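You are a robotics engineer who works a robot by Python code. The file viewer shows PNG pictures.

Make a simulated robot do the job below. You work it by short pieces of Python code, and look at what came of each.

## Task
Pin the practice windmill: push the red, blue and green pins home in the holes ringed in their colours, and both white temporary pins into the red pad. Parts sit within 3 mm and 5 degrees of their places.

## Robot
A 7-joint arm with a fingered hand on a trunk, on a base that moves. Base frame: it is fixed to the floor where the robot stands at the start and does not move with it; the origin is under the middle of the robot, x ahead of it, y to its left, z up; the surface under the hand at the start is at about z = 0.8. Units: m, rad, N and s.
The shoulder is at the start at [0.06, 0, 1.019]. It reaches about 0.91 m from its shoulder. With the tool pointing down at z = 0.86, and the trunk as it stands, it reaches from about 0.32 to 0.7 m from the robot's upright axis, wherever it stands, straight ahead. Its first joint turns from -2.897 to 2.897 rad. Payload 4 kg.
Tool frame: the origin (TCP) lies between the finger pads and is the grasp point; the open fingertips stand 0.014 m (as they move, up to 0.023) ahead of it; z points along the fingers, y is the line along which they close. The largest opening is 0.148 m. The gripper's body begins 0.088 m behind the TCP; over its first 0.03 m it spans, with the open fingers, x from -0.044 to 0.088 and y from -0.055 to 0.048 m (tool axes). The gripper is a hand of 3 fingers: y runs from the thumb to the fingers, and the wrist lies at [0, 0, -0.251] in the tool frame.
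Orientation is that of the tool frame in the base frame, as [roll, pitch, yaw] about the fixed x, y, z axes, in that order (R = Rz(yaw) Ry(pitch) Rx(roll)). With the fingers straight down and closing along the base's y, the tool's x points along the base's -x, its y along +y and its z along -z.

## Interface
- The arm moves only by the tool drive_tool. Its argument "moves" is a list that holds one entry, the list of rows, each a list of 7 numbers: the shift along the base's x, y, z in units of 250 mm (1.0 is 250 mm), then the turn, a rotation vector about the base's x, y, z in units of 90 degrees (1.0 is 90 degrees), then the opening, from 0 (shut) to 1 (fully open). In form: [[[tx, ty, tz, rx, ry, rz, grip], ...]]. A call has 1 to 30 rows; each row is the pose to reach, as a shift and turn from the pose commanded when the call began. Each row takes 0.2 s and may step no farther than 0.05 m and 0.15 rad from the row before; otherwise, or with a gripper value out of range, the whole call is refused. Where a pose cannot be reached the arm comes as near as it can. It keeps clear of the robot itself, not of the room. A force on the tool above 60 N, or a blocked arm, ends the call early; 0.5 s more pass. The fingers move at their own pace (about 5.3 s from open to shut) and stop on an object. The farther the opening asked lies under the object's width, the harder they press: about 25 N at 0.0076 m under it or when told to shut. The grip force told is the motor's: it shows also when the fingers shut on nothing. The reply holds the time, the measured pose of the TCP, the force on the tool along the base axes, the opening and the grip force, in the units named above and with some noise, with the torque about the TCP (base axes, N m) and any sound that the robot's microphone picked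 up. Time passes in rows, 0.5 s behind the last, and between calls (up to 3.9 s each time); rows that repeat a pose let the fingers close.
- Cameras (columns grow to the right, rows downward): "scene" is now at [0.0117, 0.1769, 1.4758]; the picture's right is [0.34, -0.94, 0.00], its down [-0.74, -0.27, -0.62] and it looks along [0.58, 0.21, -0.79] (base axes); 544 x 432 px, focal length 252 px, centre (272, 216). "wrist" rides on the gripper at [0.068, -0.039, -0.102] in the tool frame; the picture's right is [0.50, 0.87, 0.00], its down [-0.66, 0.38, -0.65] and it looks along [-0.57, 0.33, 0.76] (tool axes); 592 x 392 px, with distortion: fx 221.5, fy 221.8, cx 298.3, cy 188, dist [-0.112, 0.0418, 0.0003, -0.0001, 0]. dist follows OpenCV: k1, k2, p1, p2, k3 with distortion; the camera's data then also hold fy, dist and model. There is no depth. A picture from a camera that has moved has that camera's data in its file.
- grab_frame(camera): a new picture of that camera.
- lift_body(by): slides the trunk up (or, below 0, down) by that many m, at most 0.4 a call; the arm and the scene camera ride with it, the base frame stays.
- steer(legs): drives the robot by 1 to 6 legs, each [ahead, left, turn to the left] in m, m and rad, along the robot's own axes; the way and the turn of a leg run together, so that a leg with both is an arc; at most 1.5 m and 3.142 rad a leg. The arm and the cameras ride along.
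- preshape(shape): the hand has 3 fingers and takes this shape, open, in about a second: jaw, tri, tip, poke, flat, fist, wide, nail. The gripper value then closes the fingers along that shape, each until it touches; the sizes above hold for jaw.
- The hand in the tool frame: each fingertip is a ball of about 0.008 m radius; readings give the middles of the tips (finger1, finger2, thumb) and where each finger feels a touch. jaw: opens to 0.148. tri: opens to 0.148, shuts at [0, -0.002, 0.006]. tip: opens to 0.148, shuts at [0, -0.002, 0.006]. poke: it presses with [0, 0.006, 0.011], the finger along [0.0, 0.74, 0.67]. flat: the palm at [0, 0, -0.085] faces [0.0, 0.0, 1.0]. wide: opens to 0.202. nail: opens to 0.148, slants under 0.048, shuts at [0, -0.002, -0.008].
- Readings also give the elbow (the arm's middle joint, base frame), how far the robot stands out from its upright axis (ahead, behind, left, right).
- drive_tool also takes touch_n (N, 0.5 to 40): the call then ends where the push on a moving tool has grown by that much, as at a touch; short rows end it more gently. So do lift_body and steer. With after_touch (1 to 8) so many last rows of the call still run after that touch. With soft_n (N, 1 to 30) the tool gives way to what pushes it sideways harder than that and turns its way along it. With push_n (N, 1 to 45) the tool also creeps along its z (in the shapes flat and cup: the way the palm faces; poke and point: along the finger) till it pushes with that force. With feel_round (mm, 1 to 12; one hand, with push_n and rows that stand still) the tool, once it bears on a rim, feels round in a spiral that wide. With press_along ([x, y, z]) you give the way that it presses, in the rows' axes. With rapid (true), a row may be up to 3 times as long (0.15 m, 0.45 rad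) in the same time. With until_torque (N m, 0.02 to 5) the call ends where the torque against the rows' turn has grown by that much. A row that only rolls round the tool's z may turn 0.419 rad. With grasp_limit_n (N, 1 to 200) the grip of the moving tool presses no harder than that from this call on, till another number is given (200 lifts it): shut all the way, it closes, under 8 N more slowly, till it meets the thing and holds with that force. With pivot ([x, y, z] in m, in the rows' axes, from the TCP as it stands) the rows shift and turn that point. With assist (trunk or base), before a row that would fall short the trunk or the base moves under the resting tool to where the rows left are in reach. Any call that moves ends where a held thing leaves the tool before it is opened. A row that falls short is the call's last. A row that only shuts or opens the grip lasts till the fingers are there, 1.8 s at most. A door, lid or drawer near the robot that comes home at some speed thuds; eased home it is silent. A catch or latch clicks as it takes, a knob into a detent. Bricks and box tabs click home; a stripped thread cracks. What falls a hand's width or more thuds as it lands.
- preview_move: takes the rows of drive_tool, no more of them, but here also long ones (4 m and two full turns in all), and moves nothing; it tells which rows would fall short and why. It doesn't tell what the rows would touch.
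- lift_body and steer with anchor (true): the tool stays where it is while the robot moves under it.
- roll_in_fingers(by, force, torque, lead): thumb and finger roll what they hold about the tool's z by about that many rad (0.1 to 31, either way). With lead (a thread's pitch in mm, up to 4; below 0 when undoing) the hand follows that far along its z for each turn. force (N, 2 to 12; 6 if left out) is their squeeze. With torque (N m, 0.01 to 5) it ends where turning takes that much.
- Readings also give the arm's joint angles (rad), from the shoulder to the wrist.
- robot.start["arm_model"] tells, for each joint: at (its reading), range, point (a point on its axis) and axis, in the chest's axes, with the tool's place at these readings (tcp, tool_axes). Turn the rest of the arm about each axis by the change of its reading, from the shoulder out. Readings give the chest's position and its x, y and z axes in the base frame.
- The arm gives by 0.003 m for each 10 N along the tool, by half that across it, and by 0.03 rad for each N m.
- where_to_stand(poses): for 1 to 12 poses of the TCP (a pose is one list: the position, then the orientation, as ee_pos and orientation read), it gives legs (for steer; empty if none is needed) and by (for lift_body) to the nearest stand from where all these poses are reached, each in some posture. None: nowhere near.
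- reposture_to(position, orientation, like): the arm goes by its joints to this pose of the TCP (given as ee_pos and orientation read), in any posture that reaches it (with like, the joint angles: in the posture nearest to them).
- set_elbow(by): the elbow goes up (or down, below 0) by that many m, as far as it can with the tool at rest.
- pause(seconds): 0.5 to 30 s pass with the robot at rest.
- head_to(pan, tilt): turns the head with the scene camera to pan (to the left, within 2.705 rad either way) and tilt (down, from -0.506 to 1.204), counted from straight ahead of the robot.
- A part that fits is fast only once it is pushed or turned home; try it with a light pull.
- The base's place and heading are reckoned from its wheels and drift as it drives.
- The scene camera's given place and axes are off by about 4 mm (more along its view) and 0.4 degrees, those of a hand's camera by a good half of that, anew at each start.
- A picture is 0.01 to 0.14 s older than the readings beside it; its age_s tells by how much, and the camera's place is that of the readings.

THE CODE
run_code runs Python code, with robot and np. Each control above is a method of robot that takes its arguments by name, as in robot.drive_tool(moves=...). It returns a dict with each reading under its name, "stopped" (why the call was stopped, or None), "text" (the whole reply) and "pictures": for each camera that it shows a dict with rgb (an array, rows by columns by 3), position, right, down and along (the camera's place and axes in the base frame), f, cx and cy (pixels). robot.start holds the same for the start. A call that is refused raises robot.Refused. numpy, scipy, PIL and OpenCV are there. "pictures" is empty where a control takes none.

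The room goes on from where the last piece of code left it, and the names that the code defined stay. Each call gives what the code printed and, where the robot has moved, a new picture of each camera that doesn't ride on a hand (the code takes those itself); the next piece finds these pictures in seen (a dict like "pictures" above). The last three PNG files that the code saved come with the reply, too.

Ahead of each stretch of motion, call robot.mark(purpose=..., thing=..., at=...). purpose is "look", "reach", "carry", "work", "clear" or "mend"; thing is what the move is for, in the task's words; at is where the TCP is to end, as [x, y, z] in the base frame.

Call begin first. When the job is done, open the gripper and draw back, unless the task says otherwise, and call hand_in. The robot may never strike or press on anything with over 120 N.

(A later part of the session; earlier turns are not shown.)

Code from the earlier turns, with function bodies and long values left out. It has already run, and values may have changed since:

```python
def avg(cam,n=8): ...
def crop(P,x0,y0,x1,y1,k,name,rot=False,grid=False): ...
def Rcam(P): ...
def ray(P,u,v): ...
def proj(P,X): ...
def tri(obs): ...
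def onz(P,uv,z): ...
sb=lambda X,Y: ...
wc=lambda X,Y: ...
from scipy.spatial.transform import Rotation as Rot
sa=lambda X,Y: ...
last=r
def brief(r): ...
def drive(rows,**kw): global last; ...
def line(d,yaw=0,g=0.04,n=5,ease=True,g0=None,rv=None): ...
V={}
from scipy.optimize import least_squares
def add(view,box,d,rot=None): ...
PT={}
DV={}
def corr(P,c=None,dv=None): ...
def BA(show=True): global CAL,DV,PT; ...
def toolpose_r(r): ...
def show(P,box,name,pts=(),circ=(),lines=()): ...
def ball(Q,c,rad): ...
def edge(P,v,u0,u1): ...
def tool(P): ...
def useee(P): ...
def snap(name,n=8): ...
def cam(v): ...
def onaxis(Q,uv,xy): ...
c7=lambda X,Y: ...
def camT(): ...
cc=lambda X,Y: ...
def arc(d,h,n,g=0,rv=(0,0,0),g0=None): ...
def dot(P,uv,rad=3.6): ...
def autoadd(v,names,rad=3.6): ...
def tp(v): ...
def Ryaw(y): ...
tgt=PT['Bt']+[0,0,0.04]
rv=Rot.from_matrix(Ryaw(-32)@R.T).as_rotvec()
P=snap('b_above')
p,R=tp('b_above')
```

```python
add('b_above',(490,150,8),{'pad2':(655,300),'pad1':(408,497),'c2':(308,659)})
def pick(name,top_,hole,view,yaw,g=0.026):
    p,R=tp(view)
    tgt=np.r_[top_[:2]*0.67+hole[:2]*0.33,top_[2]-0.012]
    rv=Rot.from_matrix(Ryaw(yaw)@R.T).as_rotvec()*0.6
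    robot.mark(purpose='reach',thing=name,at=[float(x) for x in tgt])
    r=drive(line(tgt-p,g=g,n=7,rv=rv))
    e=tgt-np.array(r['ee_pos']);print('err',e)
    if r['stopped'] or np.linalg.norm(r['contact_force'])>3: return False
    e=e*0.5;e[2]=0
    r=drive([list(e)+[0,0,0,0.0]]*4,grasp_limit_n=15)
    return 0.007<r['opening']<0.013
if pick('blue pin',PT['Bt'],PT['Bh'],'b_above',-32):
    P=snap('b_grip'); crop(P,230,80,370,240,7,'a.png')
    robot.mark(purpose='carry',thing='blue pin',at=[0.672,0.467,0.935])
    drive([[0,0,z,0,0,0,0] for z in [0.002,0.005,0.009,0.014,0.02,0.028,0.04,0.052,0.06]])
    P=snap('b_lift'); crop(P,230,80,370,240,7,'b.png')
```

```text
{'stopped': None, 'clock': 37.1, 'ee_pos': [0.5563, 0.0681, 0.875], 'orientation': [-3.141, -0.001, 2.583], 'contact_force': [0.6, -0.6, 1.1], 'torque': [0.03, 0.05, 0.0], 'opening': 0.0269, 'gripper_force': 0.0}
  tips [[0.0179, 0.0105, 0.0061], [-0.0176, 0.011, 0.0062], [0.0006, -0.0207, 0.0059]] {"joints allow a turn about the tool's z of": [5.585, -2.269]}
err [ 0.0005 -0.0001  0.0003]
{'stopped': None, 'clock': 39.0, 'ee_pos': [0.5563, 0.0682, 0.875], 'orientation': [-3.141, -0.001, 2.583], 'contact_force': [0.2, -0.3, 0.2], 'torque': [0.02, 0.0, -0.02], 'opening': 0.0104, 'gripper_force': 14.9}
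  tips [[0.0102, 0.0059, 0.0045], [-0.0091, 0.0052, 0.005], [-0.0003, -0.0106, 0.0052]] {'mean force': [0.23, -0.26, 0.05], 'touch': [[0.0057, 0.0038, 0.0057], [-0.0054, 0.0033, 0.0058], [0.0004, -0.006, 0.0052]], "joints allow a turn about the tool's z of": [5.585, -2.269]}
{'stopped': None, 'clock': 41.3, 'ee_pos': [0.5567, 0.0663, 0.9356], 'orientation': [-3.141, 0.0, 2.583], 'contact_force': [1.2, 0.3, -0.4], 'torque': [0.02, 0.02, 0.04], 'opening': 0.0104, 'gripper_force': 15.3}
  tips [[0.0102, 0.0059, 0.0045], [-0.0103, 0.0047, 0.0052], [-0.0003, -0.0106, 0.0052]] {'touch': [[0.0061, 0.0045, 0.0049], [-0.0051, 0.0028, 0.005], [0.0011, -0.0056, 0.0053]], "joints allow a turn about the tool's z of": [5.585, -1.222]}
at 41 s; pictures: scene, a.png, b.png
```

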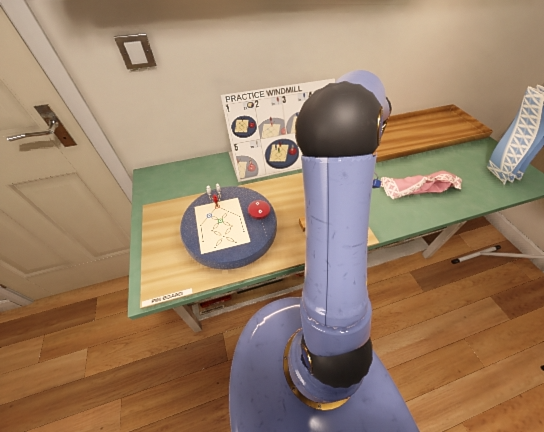

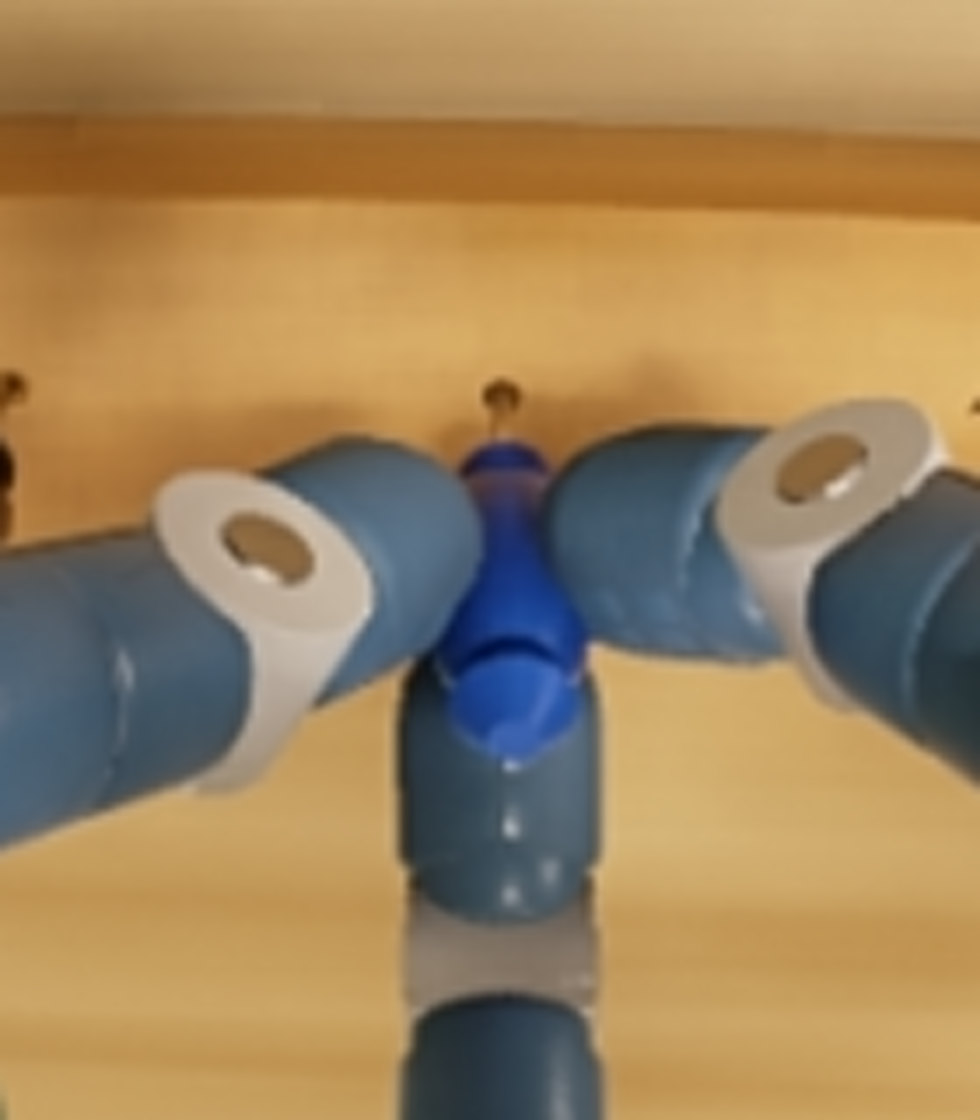

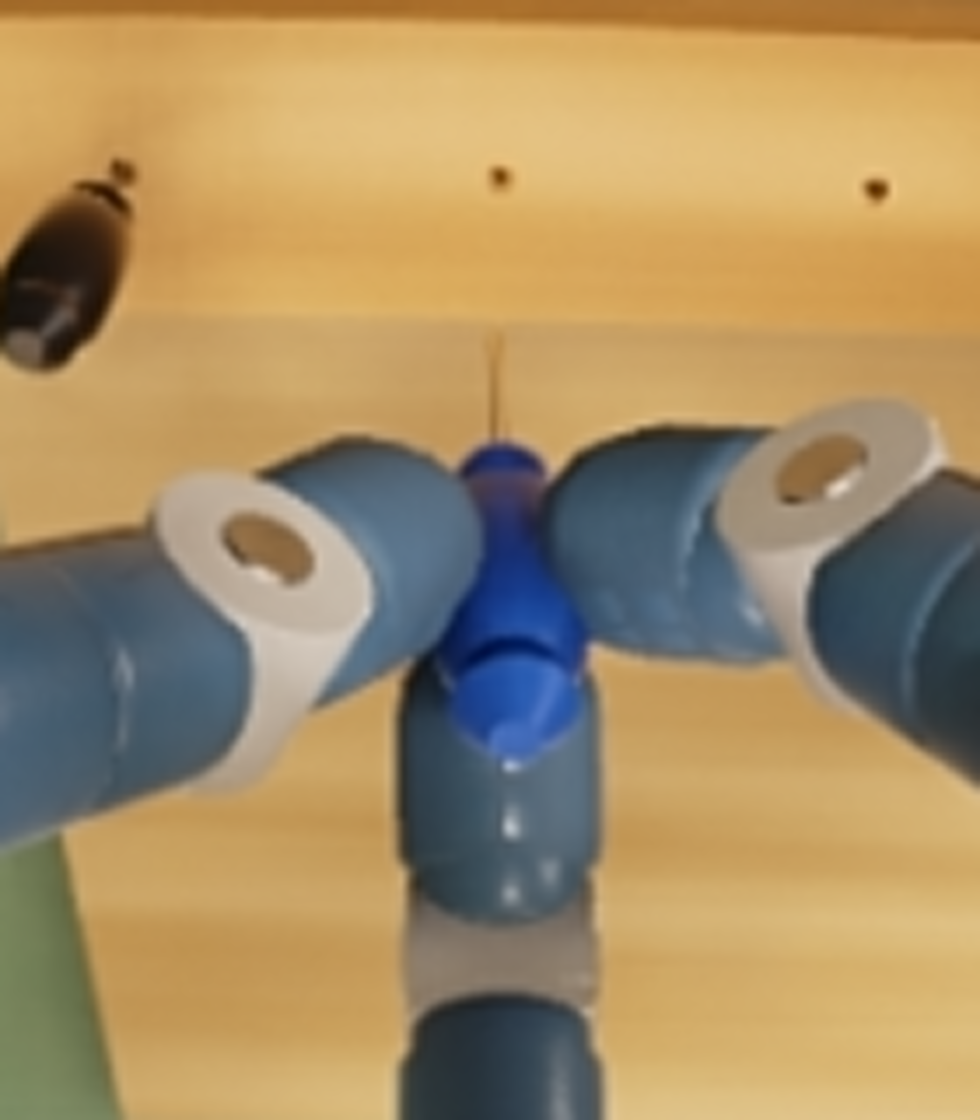

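```python
add('b_grip',(230,80,7),{'Bh':(502,396),'Kh':(11,385)})
add('b_lift',(230,80,7),{'Bh':(500,177),'Kh':(122,172),'Rh':(876,189),'Kt':(26,347)})
BA(show=['Bh','ringB'])
def pinpose(uvtop,uvtip,L=0.0668,rad0=0.0):
    Q=camT();er=np.array([np.sqrt(3)/2,-0.5,0])
    def f(x):
        a,b=x[:3],x[3:];c=a+(b-a)*(0.0055-a[2])/(b[2]-a[2])
        return np.r_[(proj(Q,a)-uvtop)/0.3,(proj(Q,b)-uvtip)/0.3,(np.linalg.norm(a-b)-L)/0.0001,(c@er-rad0)/0.0001]
    x=least_squares(f,[0,0,-0.012,0,0,0.055],x_scale=0.001).x;return x[:3],x[3:]
p,R=tp('b_grip');print('hole in tool',R.T@(PT['Bh']-p),'top',R.T@(PT['Bt']-p))
top,tip=pinpose(cc(517,739),cc(494,336));print(top,tip,'red',pinpose(cc(520,717),cc(476,331)))
def carry(name,view,hole,top,tip,yaw,h=0.012,n=17,lift=0.035):
    p,R=tp(view);R1=Ryaw(yaw)
    a=R1@(tip-top);a/=np.linalg.norm(a);R2=Rot.from_rotvec(np.cross(a,[0,0,-1.])).as_matrix()@R1
    rv=Rot.from_matrix(R2@R.T).as_rotvec();tgt=hole+[0,0,h]-R2@tip;print('rv',rv,'tgt',tgt)
    robot.mark(purpose='carry',thing=name,at=[float(x) for x in tgt])
    return drive(arc(tgt-p,lift,n,rv=rv))
carry('blue pin','b_lift',PT['ringB'],top,tip,-25)
P=snap('b_over'); crop(P,265,105,335,195,12,'a.png'); crop(P,0,0,592,392,2,'b.png')
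```

```text
CAL [-0.0015  0.0032  0.0024 -0.0016 -0.0015  0.0017] sd [0.0001 0.0013 0.0015 0.0011 0.001  0.0011] rms 0.14895109144290455
big {}
Bh [0.5571 0.0681 0.8348] [0.0004 0.0003 0.0021]
ringB [0.6723 0.4672 0.8608] [0.0004 0.0005 0.002 ]
hole in tool [-0.0002  0.0006  0.0403] top [ 0.0002  0.     -0.0121]
[ 0.0004  0.0009 -0.0143] [ 0.     -0.0003  0.0525] red (array([ 0.0007,  0.0011, -0.012 ]), array([-0.0014, -0.0018,  0.0547]))
rv [ 0.019  -0.0038  0.1222] tgt [0.6723 0.4665 0.9252]
{'stopped': None, 'clock': 45.1, 'ee_pos': [0.6727, 0.4668, 0.9254], 'orientation': [3.125, -0.006, 2.704], 'contact_force': [-0.5, -0.1, -1.1], 'torque': [-0.01, -0.02, -0.01], 'opening': 0.0103, 'gripper_force': 15.0}
  tips [[0.0102, 0.0059, 0.0045], [-0.0089, 0.005, 0.0051], [-0.0003, -0.0106, 0.0052]] {'touch': [[0.0059, 0.0037, 0.0049], [-0.0055, 0.0027, 0.0046], [0.0007, -0.0056, 0.0048]], "joints allow a turn about the tool's z of": [4.538, -2.094]}
at 45 s; pictures: scene, a.png, b.png
```

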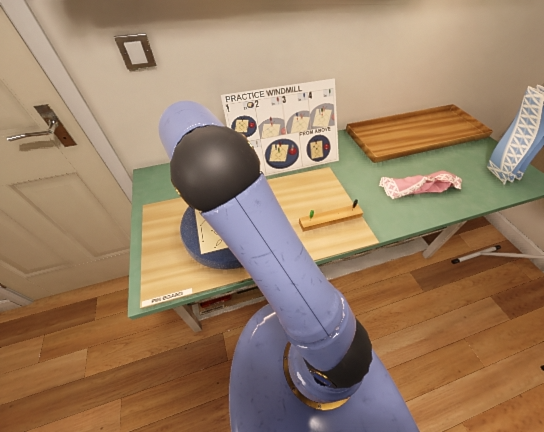

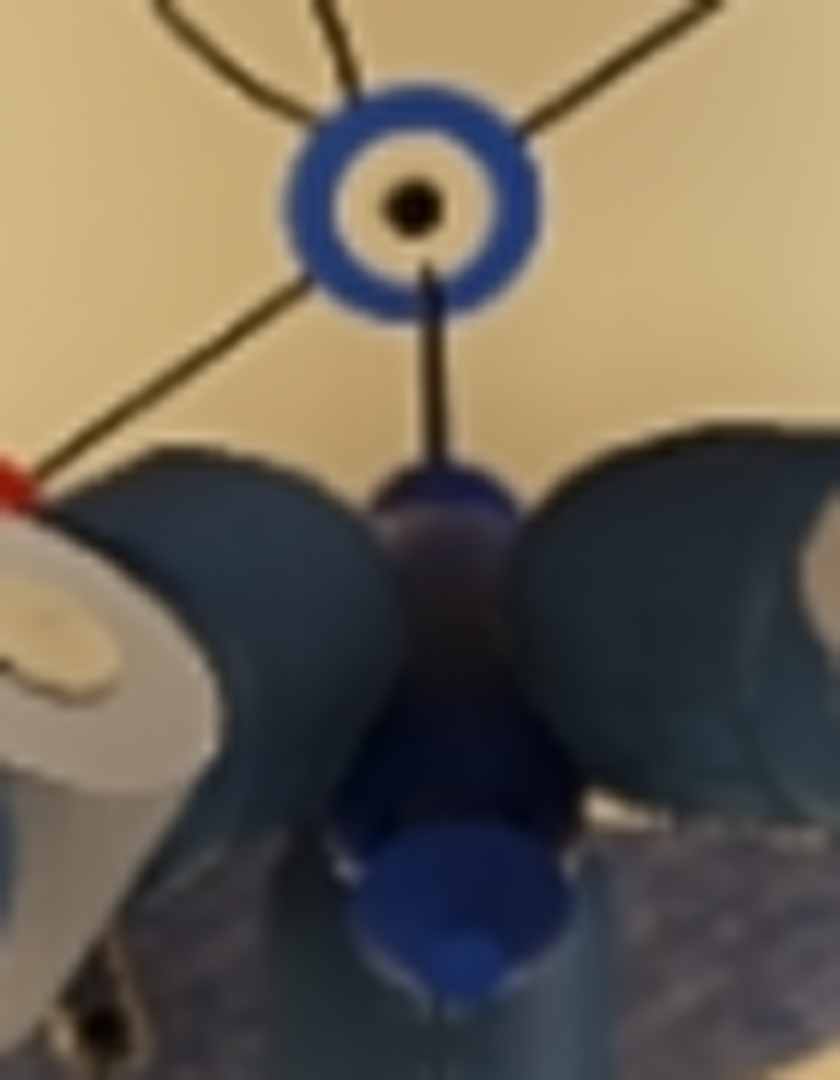

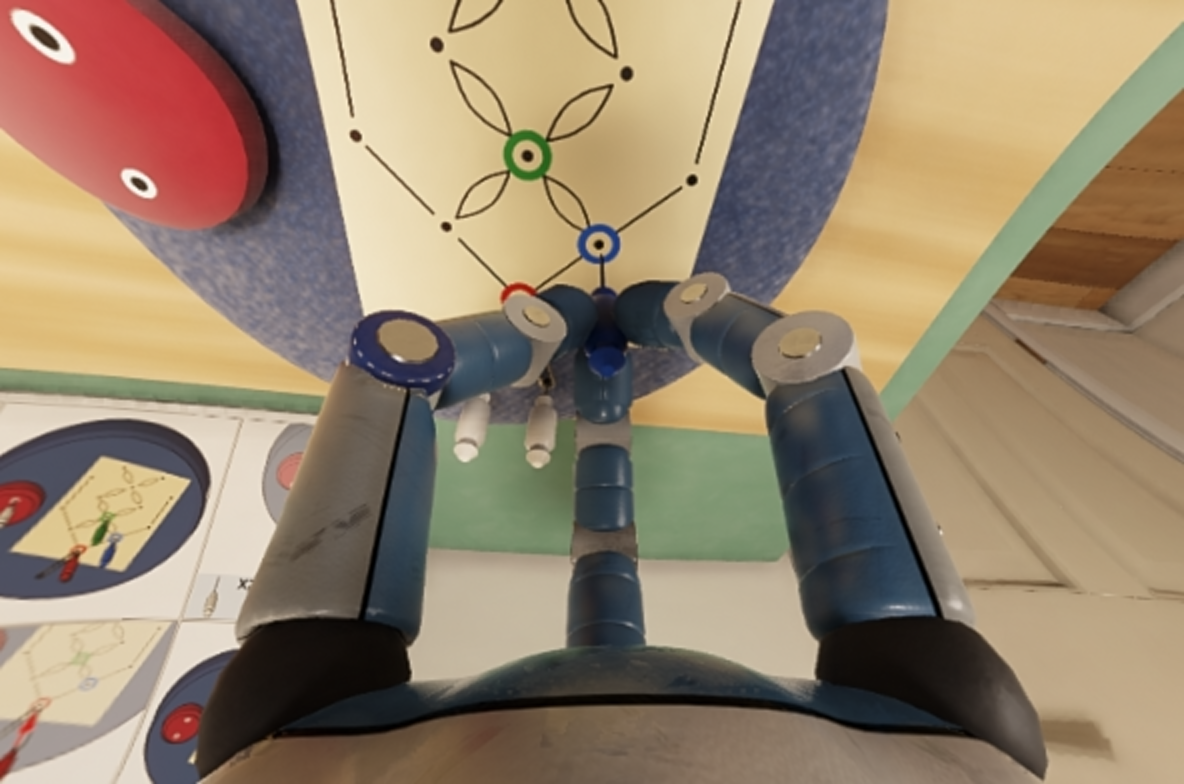

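```python
c12=lambda X,Y:(265+X/12-.5,105+Y/12-.5)
autoadd('b_over',['ringB','ringG'],4.4);autoadd('b_over',['d1','d2','d3','d9'],5.5)
add('b_over',(0,0,2),{'pad1':(139.5,184),'pad2':(44,37),'d10':(355.5,135.5),'w1h':(547,381)})
BA(show=['ringB','pad1','pad2'])
top,tip=pinpose(c12(464,965),c12(427,264),rad0=-0.0004);print(top,tip)
def enter(name,view,hole,tip,depth=0.008):
    p,R=tp(view);d=hole-(p+R@tip);print('offset',d)
    if np.linalg.norm(d[:2])>0.004: return None
    robot.mark(purpose='work',thing=name,at=[float(x) for x in p+d-[0,0,0.015]])
    H=-d[2];zs=list(np.linspace(0,H-0.003,4)[1:])+list(np.arange(H-0.001,H+depth+1e-4,0.002))
    return drive([list(d[:2]*min(1,(i+1)/2))+[-z,0,0,0,0] for i,z in enumerate(zs)],touch_n=3)
enter('blue pin into the blue-ringed hole','b_over',PT['ringB'],tip)
P=snap('b_in'); crop(P,265,105,335,195,12,'a.png');crop(V['b_over'],215,175,295,245,12,'b.png')
p,R=tp('b_in');print(PT['ringB']-(p+R@tip))
```

```text
ringB [299.5 120.3] [-0.41  1.6 ]; ringG [263.4  75.7] [-0.07  1.86]; 
d1 [222.9 111.2] [-0.15  1.65]; d2 [217.9  19.6] [0.01 2.28]; d3 [312.8  34.3] [0.08 2.06]; d9 [345.5  88.2] [0.02 1.46]; 
CAL [-0.0014  0.0034  0.0018 -0.0022 -0.0016  0.0026] sd [0.0001 0.0013 0.0015 0.001  0.0009 0.0009] rms 0.1475329965611667
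big {}
pad1 [0.6499 0.3152 0.8839] [0.0003 0.0004 0.002 ]
pad2 [0.6159 0.3174 0.8839] [0.0003 0.0004 0.002 ]
ringB [0.6724 0.467  0.8616] [0.0003 0.0003 0.002 ]
[-0.0002  0.0012 -0.0138] [ 0.0004 -0.0005  0.053 ]
offset [ 0.001  -0.0003 -0.0103]
{'stopped': "stopped in row 5: the force on the tool changed by as much as was asked; the commanded pose now lies on the row's line, as far along as the tool got", 'clock': 46.6, 'ee_pos': [0.6749, 0.4657, 0.9176], 'orientation': [3.125, -0.006, 2.704], 'contact_force': [0.2, -0.3, 1.6], 'torque': [0.02, 0.0, -0.02], 'opening': 0.0104, 'gripper_force': 14.8}
  tips [[0.0102, 0.0059, 0.0045], [-0.0089, 0.005, 0.0051], [-0.0003, -0.0106, 0.0052]] {'touch': [[0.0058, 0.0038, 0.004], [-0.0051, 0.0032, 0.0053], [0.001, -0.0064, 0.0045]], "joints allow a turn about the tool's z of": [4.538, -2.793], 'stopped in row 5': "the force on the tool changed by as much as was asked; the commanded pose now lies on the row's line, as far along as the tool got"}
[-0.002   0.0006 -0.0029]
at 47 s; pictures: scene, a.png, b.png
```

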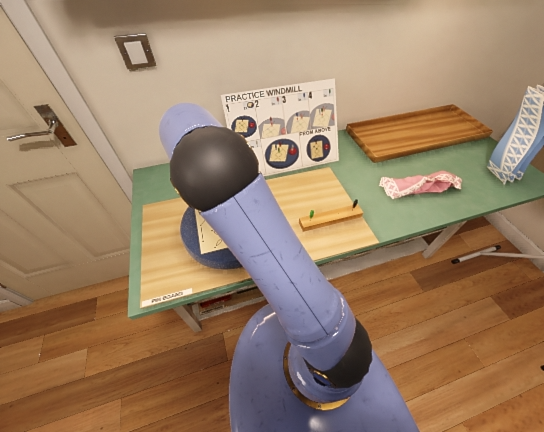

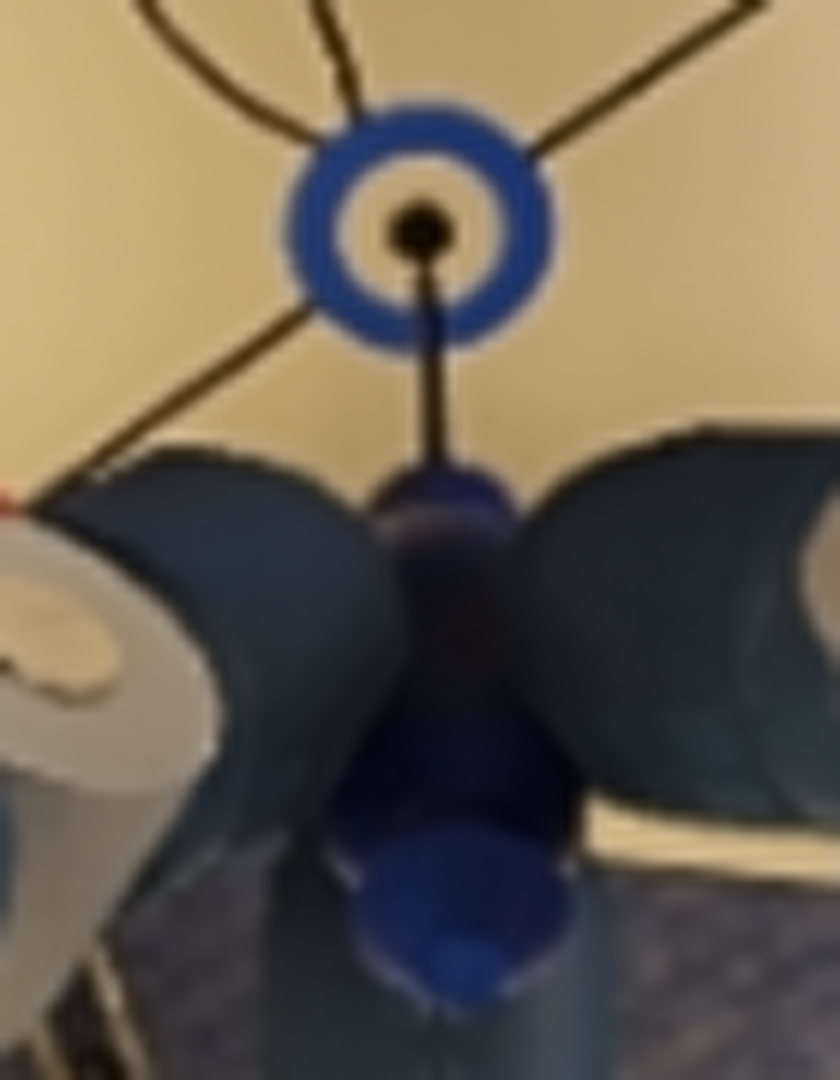

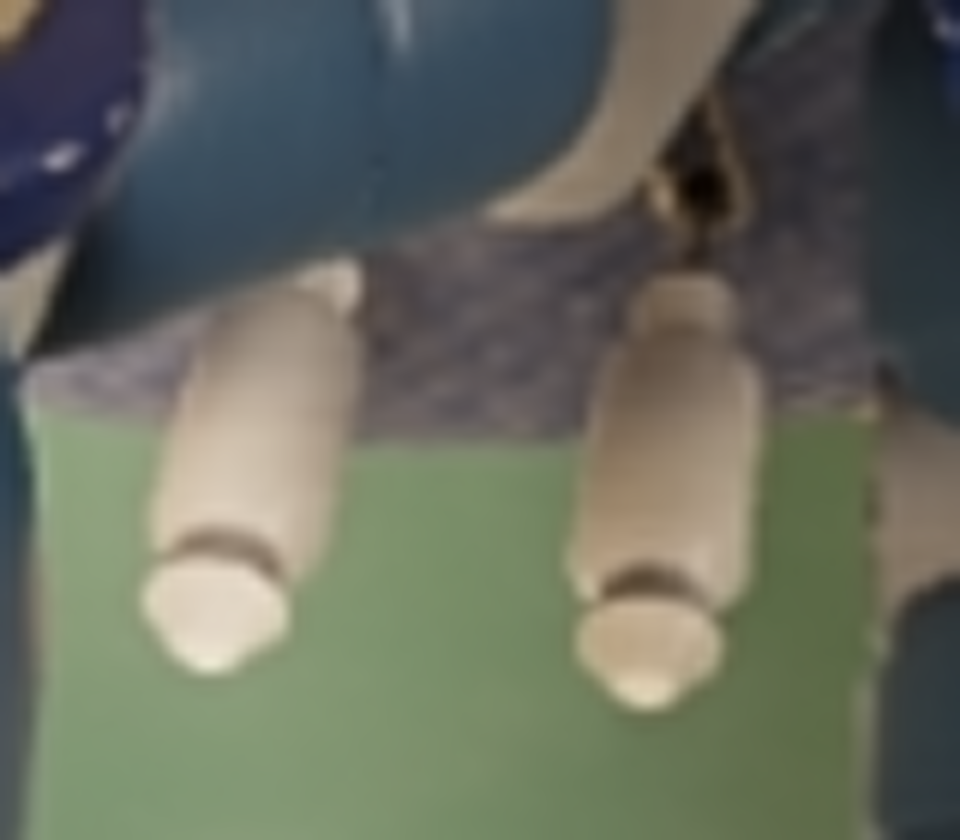

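```python
autoadd('b_in',['ringG'],4.6);autoadd('b_in',['d1','d2','d3','d9','d10'],5.5)
add('b_in',(265,105,12),{'ringB':(421,231)})
add('b_over',(215,175,12),{'w1h':(705,188),'w1t':(647,694),'w2t':(209,657)})
BA(show=['ringB']);print(DV['b_in'],DV['b_over'])
p,R=tp('b_in');print(p,PT['ringB']-(p+R@tip),PT['ringB']-onz(cam('b_in'),c12(427,262),PT['ringB'][2]))
```

```text
ringG [263.6  75.9] [-1.3   1.81]; 
d1 [221.2 113. ] [-1.16  1.56]; d2 [215.5  16.7] [-1.28  2.44]; d3 [315.8  32.4] [-1.63  2.11]; d9 [349.7  89. ] [-1.66  1.52]; d10 [173.1  65.2] [-0.9   2.09]; 
CAL [-0.0014  0.0035  0.0014 -0.0024 -0.002   0.0033] sd [0.0001 0.0013 0.0015 0.001  0.0009 0.0009] rms 0.14518931694554577
big {}
ringB [0.6724 0.4666 0.8622] [0.0003 0.0003 0.002 ]
[-0.0007  0.0005 -0.      0.0005  0.0007 -0.0001] [-0.0003 -0.0004 -0.0004 -0.0002  0.0004 -0.0001]
[0.6741 0.4662 0.9175] [-0.0011 -0.0003 -0.0023] [-0.002  -0.0005  0.    ]
at 47 s; pictures: none, as the robot has not moved
```

```python
drive([[-0.0005,-0.0001,0.0015,0,0,0,0]]+[[-0.0015,-0.0004,z,0,0,0,0] for z in [0.001,-0.001,-0.003,-0.005,-0.007,-0.009]],touch_n=3)
P=snap('b_in2'); crop(P,265,105,335,195,12,'a.png')
autoadd('b_in2',['ringG'],4.6);autoadd('b_in2',['d1','d2','d3','d9','d10'],5.8)
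BA(show=['ringB'])
p,R=tp('b_in2');print(p,PT['ringB']-(p+R@tip))
```

```text
{'stopped': None, 'clock': 48.3, 'ee_pos': [0.6731, 0.4669, 0.9089], 'orientation': [3.125, -0.006, 2.704], 'contact_force': [-1.0, -0.7, 0.4], 'torque': [-0.01, 0.01, 0.0], 'opening': 0.0104, 'gripper_force': 15.1}
  tips [[0.0102, 0.0059, 0.0045], [-0.009, 0.0061, 0.0054], [-0.0003, -0.0106, 0.0052]] {'touch': [[0.0063, 0.004, 0.005], [-0.0048, 0.0027, 0.005], [0.0006, -0.0058, 0.0046]], "joints allow a turn about the tool's z of": [4.538, -2.793]}
ringG [259.7  82.7] [0.96 1.1 ]; 
d1 [216.3 120.6] [0.67 1.03]; d2 [208.9  21.8] [1.05 1.17]; d3 [313.9  37.8] [1.15 1.19]; d9 [349.4  95.9] [0.99 0.98]; d10 [165.7  71.9] [0.84 1.12]; 
CAL [-0.0014  0.0036  0.0012 -0.0026 -0.002   0.0034] sd [0.0001 0.0013 0.0015 0.001  0.0009 0.0009] rms 0.1425635733160528
big {}
ringB [0.6726 0.4668 0.8625] [0.0003 0.0003 0.002 ]
[0.6727 0.4664 0.9085] [ 0.0004 -0.0003  0.007 ]
at 48 s; pictures: scene, a.png
```

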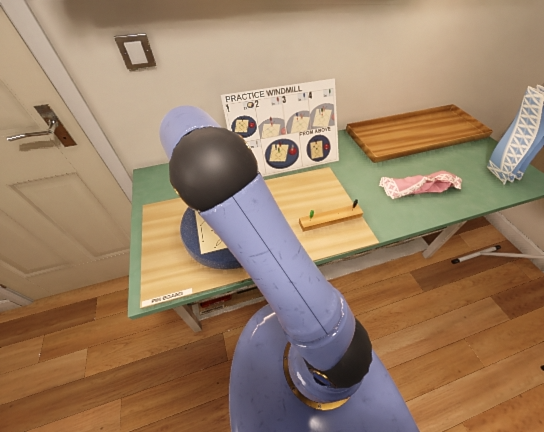

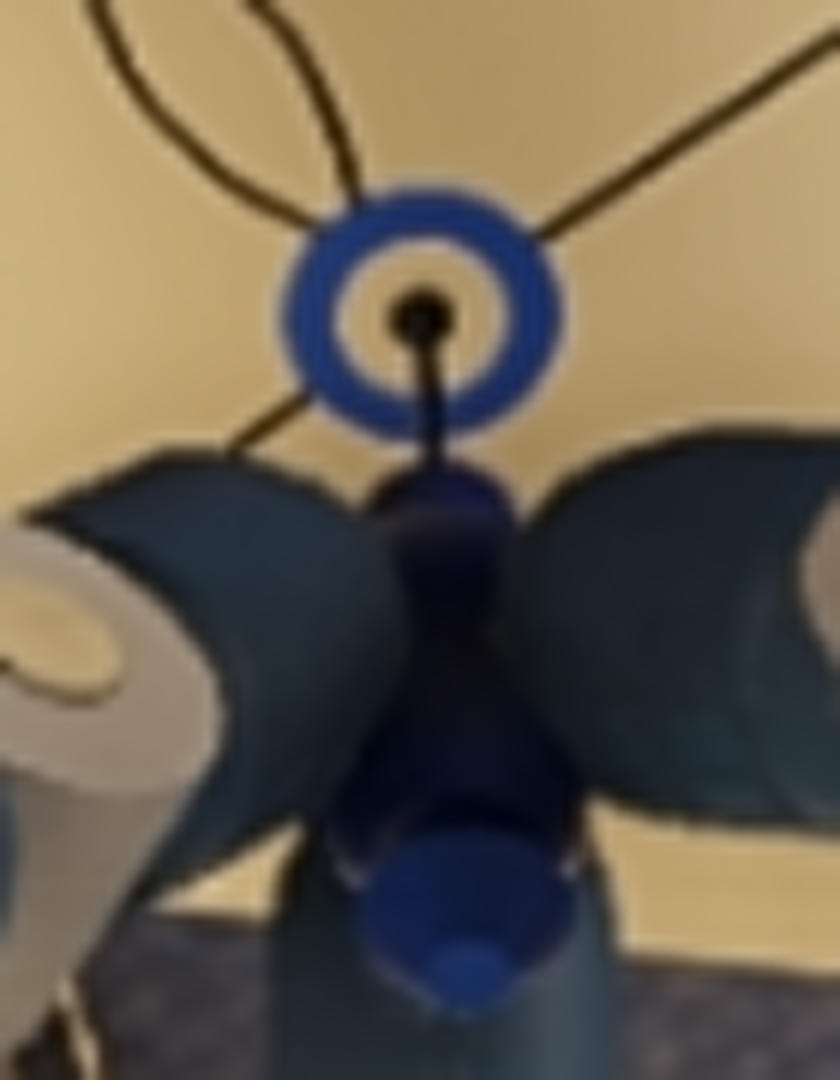

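```python
def home(name,tag):
    r=drive([[0,0,-z,0,0,0,0] for z in np.arange(0.002,0.0185,0.002)],touch_n=7)
    P=snap(tag+'_home'); crop(P,265,105,335,195,12,'a.png')
    if 'snap' not in str(r.get('heard')): return False
    robot.mark(purpose='work',thing=name+' (light pull to check)',at=[r['ee_pos'][0],r['ee_pos'][1],r['ee_pos'][2]+0.002])
    drive([[0,0,z,0,0,0,0] for z in [0.001,0.002,0.0025,0.0025,0.0025]],touch_n=5)
    P=snap(tag+'_pull'); crop(P,265,105,335,195,12,'b.png');return True
home('blue pin','b')
```

```text
{'stopped': "stopped in row 8: the force on the tool changed by as much as was asked; the commanded pose now lies on the row's line, as far along as the tool got", 'clock': 50.5, 'ee_pos': [0.6727, 0.4665, 0.8986], 'orientation': [3.125, -0.006, 2.704], 'contact_force': [-0.1, 0.4, 2.6], 'torque': [0.02, 0.0, -0.01], 'opening': 0.0109, 'gripper_force': 14.9}
  tips [[0.0102, 0.0059, 0.0045], [-0.0097, 0.0057, 0.0057], [-0.0003, -0.0106, 0.0052]] {'touch': [[0.0044, 0.0046, 0.0049], [-0.0044, 0.0029, 0.0045], [0.0005, -0.0058, 0.0049]], "joints allow a turn about the tool's z of": [4.538, -2.793], 'heard': 'snap', 'stopped in row 8': "the force on the tool changed by as much as was asked; the commanded pose now lies on the row's line, as far along as the tool got"}
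{'stopped': None, 'clock': 51.7, 'ee_pos': [0.6718, 0.4656, 0.9], 'orientation': [3.125, -0.006, 2.704], 'contact_force': [-0.5, -0.4, -0.6], 'torque': [0.0, -0.02, -0.01], 'opening': 0.0108, 'gripper_force': 15.0}
  tips [[0.0102, 0.0059, 0.0045], [-0.0097, 0.0057, 0.0057], [-0.0003, -0.0106, 0.0052]] {'mean force': [-0.2, -0.88, -1.09], 'touch': [[0.0052, 0.0038, 0.005], [-0.0047, 0.0031, 0.0052], [0.0009, -0.0061, 0.0055]], "joints allow a turn about the tool's z of": [4.538, -2.793]}
at 52 s; pictures: scene, a.png, b.png
```

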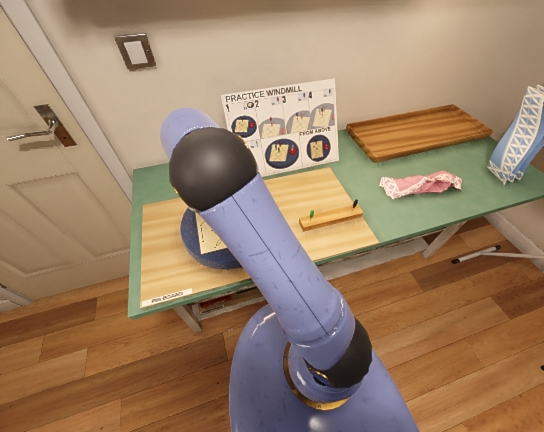

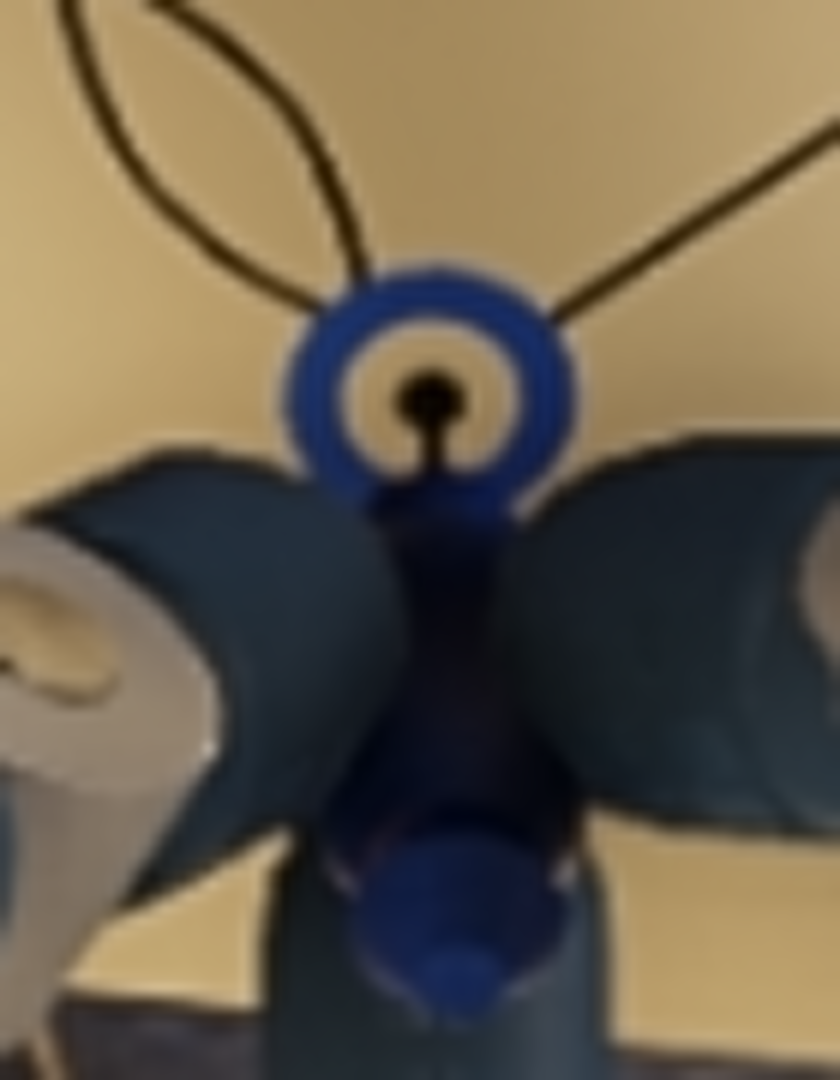

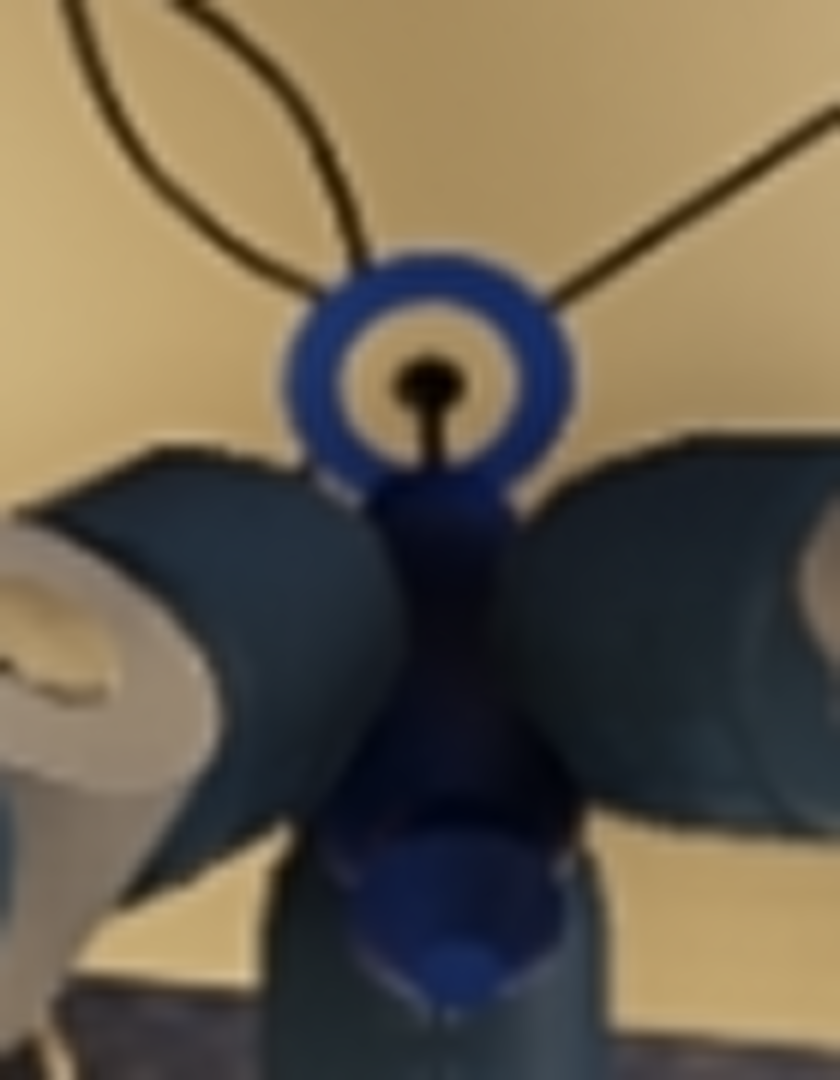

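```python
robot.mark(purpose='work',thing='blue pin (press home)',at=[0.6726,0.4667,0.898])
r=drive([[0.0003,0.0005,-z,0,0,0,0] for z in np.arange(0.0015,0.0125,0.0015)],touch_n=8)
P=snap('b_home2'); crop(P,265,105,335,195,12,'a.png')
```

```text
{'stopped': "stopped in row 5: the force on the tool changed by as much as was asked; the commanded pose now lies on the row's line, as far along as the tool got", 'clock': 53.2, 'ee_pos': [0.6735, 0.4666, 0.8982], 'orientation': [3.123, -0.006, 2.702], 'contact_force': [-0.3, 0.0, 2.3], 'torque': [-0.02, -0.01, 0.02], 'opening': 0.0104, 'gripper_force': 15.0}
  tips [[0.0102, 0.0059, 0.0045], [-0.0105, 0.006, 0.005], [-0.0003, -0.0106, 0.0052]] {'touch': [[0.0051, 0.004, 0.0051], [-0.0051, 0.0026, 0.0051], [0.0008, -0.0062, 0.0051]], "joints allow a turn about the tool's z of": [4.538, -2.793], 'stopped in row 5': "the force on the tool changed by as much as was asked; the commanded pose now lies on the row's line, as far along as the tool got"}
at 53 s; pictures: scene, a.png
```

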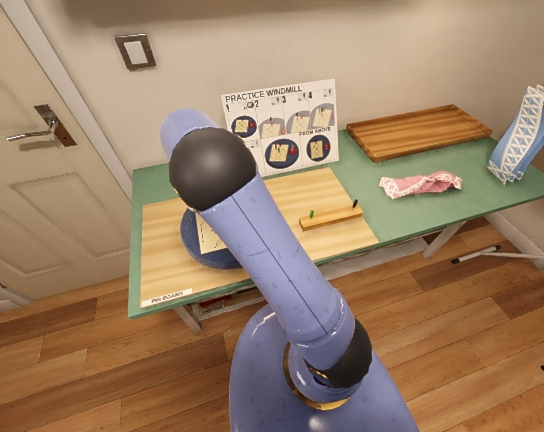

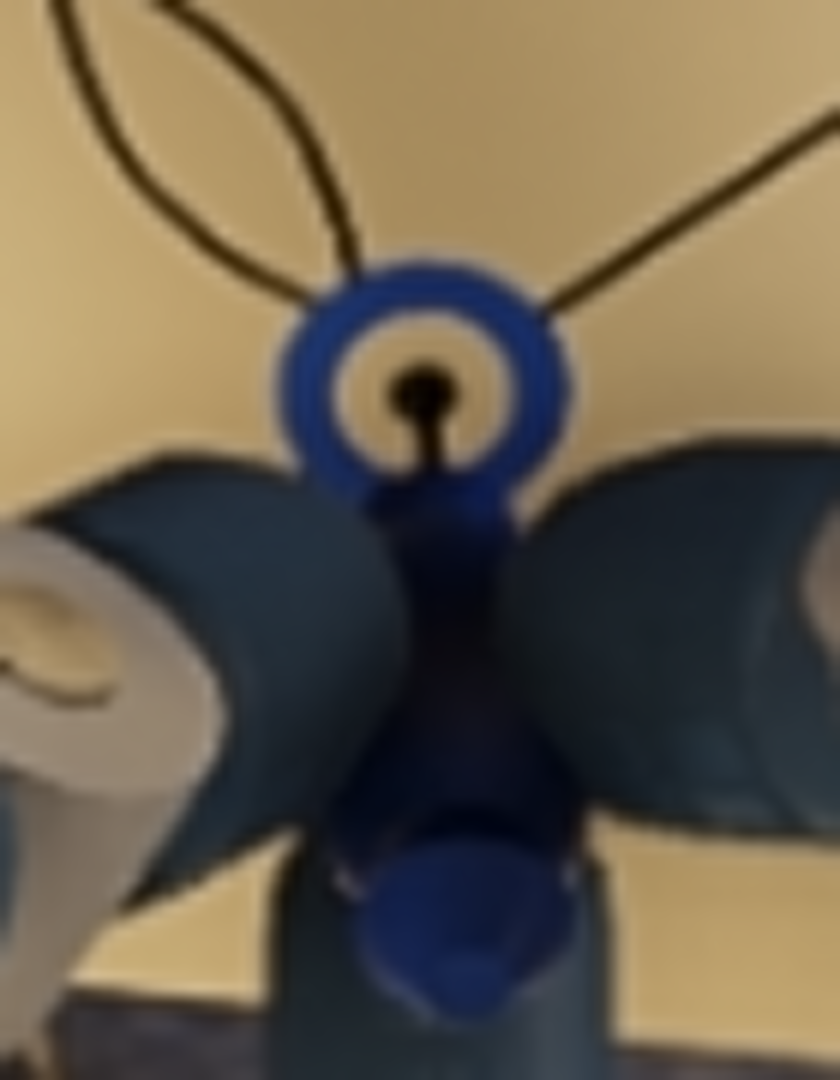

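```python
robot.mark(purpose='work',thing='blue pin (light pull to check)',at=[0.6726,0.4667,0.9005])
r=drive([[-0.0003,0,z,0,0,0,0] for z in [0.0012,0.0022,0.003,0.003,0.003,0.003,0.003]],touch_n=6)
P=snap('b_pull2'); crop(P,265,105,335,195,12,'a.png')
for v in ['b_home','b_pull','b_home2','b_pull2']:
    autoadd(v,['ringG'],4.8);autoadd(v,['d1','d2','d3','d9','d10'],6)
for v in ['r_home','r_pull']:
    autoadd(v,['ringG'],4.8);autoadd(v,['d1','d2','d3','d4','d6','d8'],6)
BA(show=['ringB','ringR'])
for v in ['r_home','r_pull','b_home','b_pull','b_home2','b_pull2']: print(v,tp(v)[0])
```

```text
{'stopped': None, 'clock': 54.8, 'ee_pos': [0.6722, 0.4668, 0.9018], 'orientation': [3.125, -0.006, 2.704], 'contact_force': [0.9, 0.4, -2.7], 'torque': [-0.03, 0.0, -0.01], 'opening': 0.0105, 'gripper_force': 15.1}
  tips [[0.0102, 0.0059, 0.0045], [-0.0105, 0.006, 0.005], [-0.0003, -0.0106, 0.0052]] {'mean force': [-0.21, -0.35, -1.56], 'touch': [[0.0043, 0.0037, 0.0049], [-0.0048, 0.003, 0.0049], [0.001, -0.0059, 0.0052]], "joints allow a turn about the tool's z of": [4.538, -2.793]}
ringG [258.6  88.3] [0.86 0.75]; 
d1 [213.1 127.7] [0.83 0.52]; d2 [204.1  24.2] [1.18 1.14]; d3 [316.3  41. ] [0.74 0.98]; d9 [353.3 102. ] [0.4  0.58]; d10 [159.   77.1] [1.21 0.86]; 
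ringG [260.4  89.2] [-0.65 -1.13]; 
d1 [215.1 128. ] [-0.64 -1.11]; d2 [206.9  26.2] [-0.7  -1.25]; d3 [317.4  42.7] [-0.7  -1.27]; d9 [353.9 102.8] [-0.68 -1.22]; d10 [162.   78.1] [-0.59 -1.13]; 
ringG [258.1  87.3] [0.62 1.12]; 
d1 [212.5 127.1] [0.74 0.61]; d2 [202.9  22.6] [1.33 1.78]; d3 [316.   39.4] [0.28 1.8 ]; d9 [353.4 100.8] [-0.15  1.16]; d10 [157.8  76.2] [1.43 0.95]; 
ringG [258.8  87.6] [0.32 0.04]; 
d1 [214.1 126.3] [-0.14  0.34]; d2 [205.6  24.9] [-0.22 -0.72]; d3 [315.1  41.3] [ 0.96 -0.49]; d9 [351.6 101. ] [1.09 0.17]; d10 [161.2  76.6] [-0.62 -0.03]; 
ringG [378.7  99.8] [ 2.14 -0.24]; 
d1 [319.1  77.8] [ 2.11 -0.39]; d2 [417.   28.9] [ 2.94 -0.88]; d3 [428.3 119.4] [ 2.33 -0.28]; d4 [472.3  57.2] [ 3.14 -0.63]; d6 [519.3  80.8] [ 3.6  -0.65]; d8 [469.7 136.1] [ 2.42 -0.06]; 
ringG [379.3  98.2] [1.17 1.28]; 
d1 [320.   76.3] [1.29 1.36]; d2 [417.5  27.4] [1.53 1.34]; d3 [428.6 117.9] [1.24 1.1 ]; d4 [472.6  55.7] [1.52 1.28]; d6 [519.4  79.3] [1.61 1.16]; d8 [469.9 134.7] [1.17 1.17]; 
CAL [-0.0014  0.0038  0.0006 -0.0032 -0.0019  0.003 ] sd [0.0001 0.0013 0.0014 0.0009 0.0008 0.0008] rms 0.13117573626839052
big {('b_above', 'Gt'): array([-0.3858,  0.6141])}
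ringB [0.6724 0.4668 0.8633] [0.0002 0.0002 0.0019]
ringR [0.7005 0.435  0.8632] [0.0003 0.0003 0.0019]
r_home [0.7008 0.4344 0.9002]
r_pull [0.7008 0.434  0.9014]
b_home [0.6722 0.4661 0.8988]
b_pull [0.6723 0.4661 0.9005]
b_home2 [0.6727 0.4664 0.8988]
b_pull2 [0.6725 0.4666 0.9008]
at 55 s; pictures: scene, a.png
```

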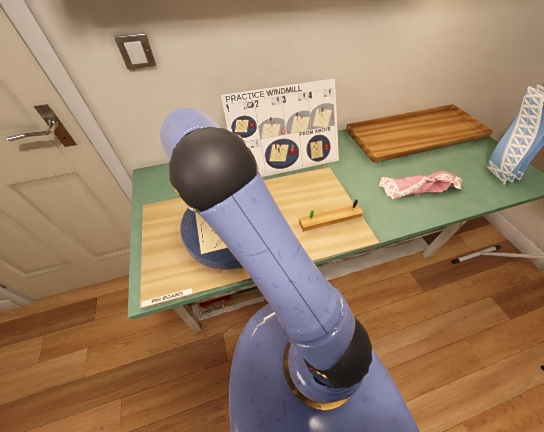

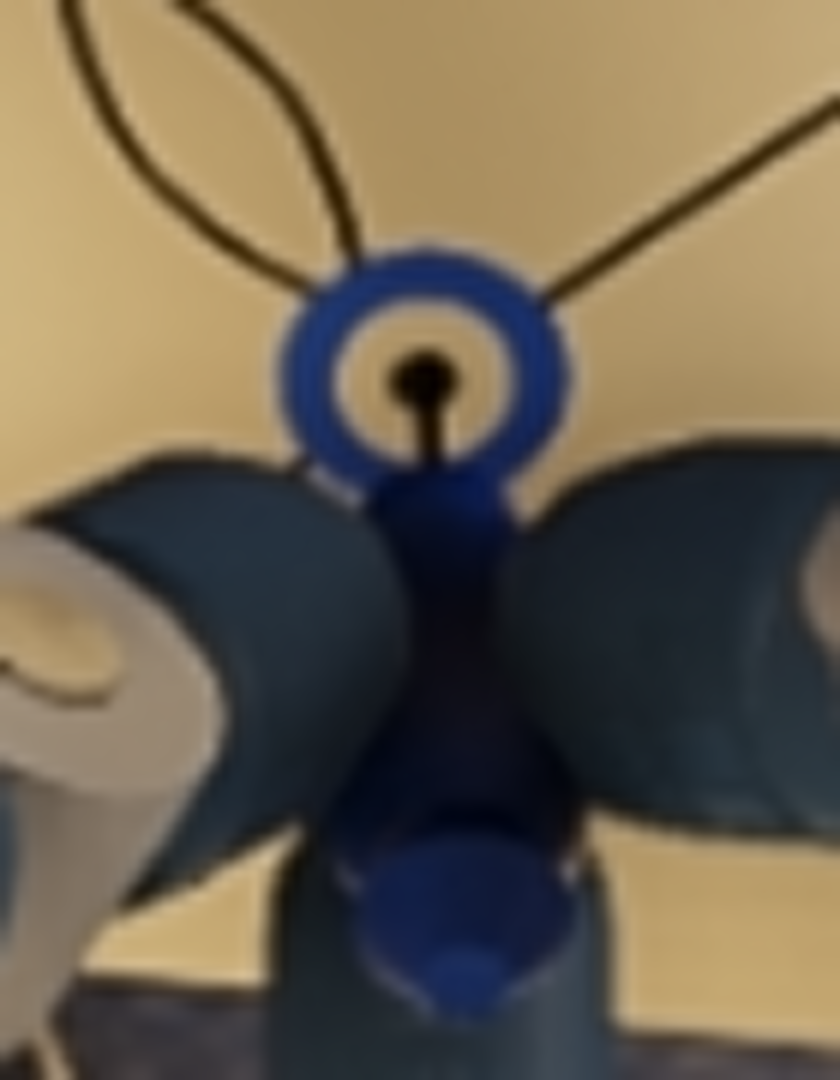

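```python
robot.mark(purpose='clear',thing='blue pin',at=[0.6725,0.4666,0.95])
drive([[0,0,-0.0012,0,0,0,0.026]]*2+line([0,0,0.05],g=0.026,n=5))
P=snap('b_done'); crop(P,200,70,400,220,6,'a.png')
p,R=toolpose_r(last)
tgt=PT['Gt']+[0,0,0.04]
rv=Rot.from_matrix(Ryaw(-50)@R.T).as_rotvec()
robot.mark(purpose='reach',thing='green pin',at=[float(x) for x in PT['Gt']-[0,0,0.012]])
drive(arc(tgt-p,0.015,14,g=0.026,rv=rv))
P=snap('g_above'); crop(P,0,0,592,392,2,'b.png');crop(P,130,80,370,200,5,'c.png')
```

```text
{'stopped': None, 'clock': 56.6, 'ee_pos': [0.6723, 0.467, 0.9519], 'orientation': [3.121, -0.006, 2.703], 'contact_force': [-0.3, -0.2, 0.4], 'torque': [0.03, 0.01, -0.01], 'opening': 0.0254, 'gripper_force': 0.0}
  tips [[0.018, 0.0098, 0.0061], [-0.0171, 0.0098, 0.0061], [0.0004, -0.0206, 0.0057]] {"joints allow a turn about the tool's z of": [4.538, -2.094]}
{'stopped': None, 'clock': 59.8, 'ee_pos': [0.5617, 0.1684, 0.9286], 'orientation': [3.141, 0.0, 2.277], 'contact_force': [-0.8, -0.3, 0.7], 'torque': [0.0, -0.02, 0.01], 'opening': 0.0254, 'gripper_force': 0.0}
  tips [[0.018, 0.0098, 0.0061], [-0.0171, 0.0098, 0.0061], [0.0004, -0.0206, 0.0057]] {"joints allow a turn about the tool's z of": [5.061, -1.745]}
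at 60 s; pictures: scene, a.png, b.png, c.png
```

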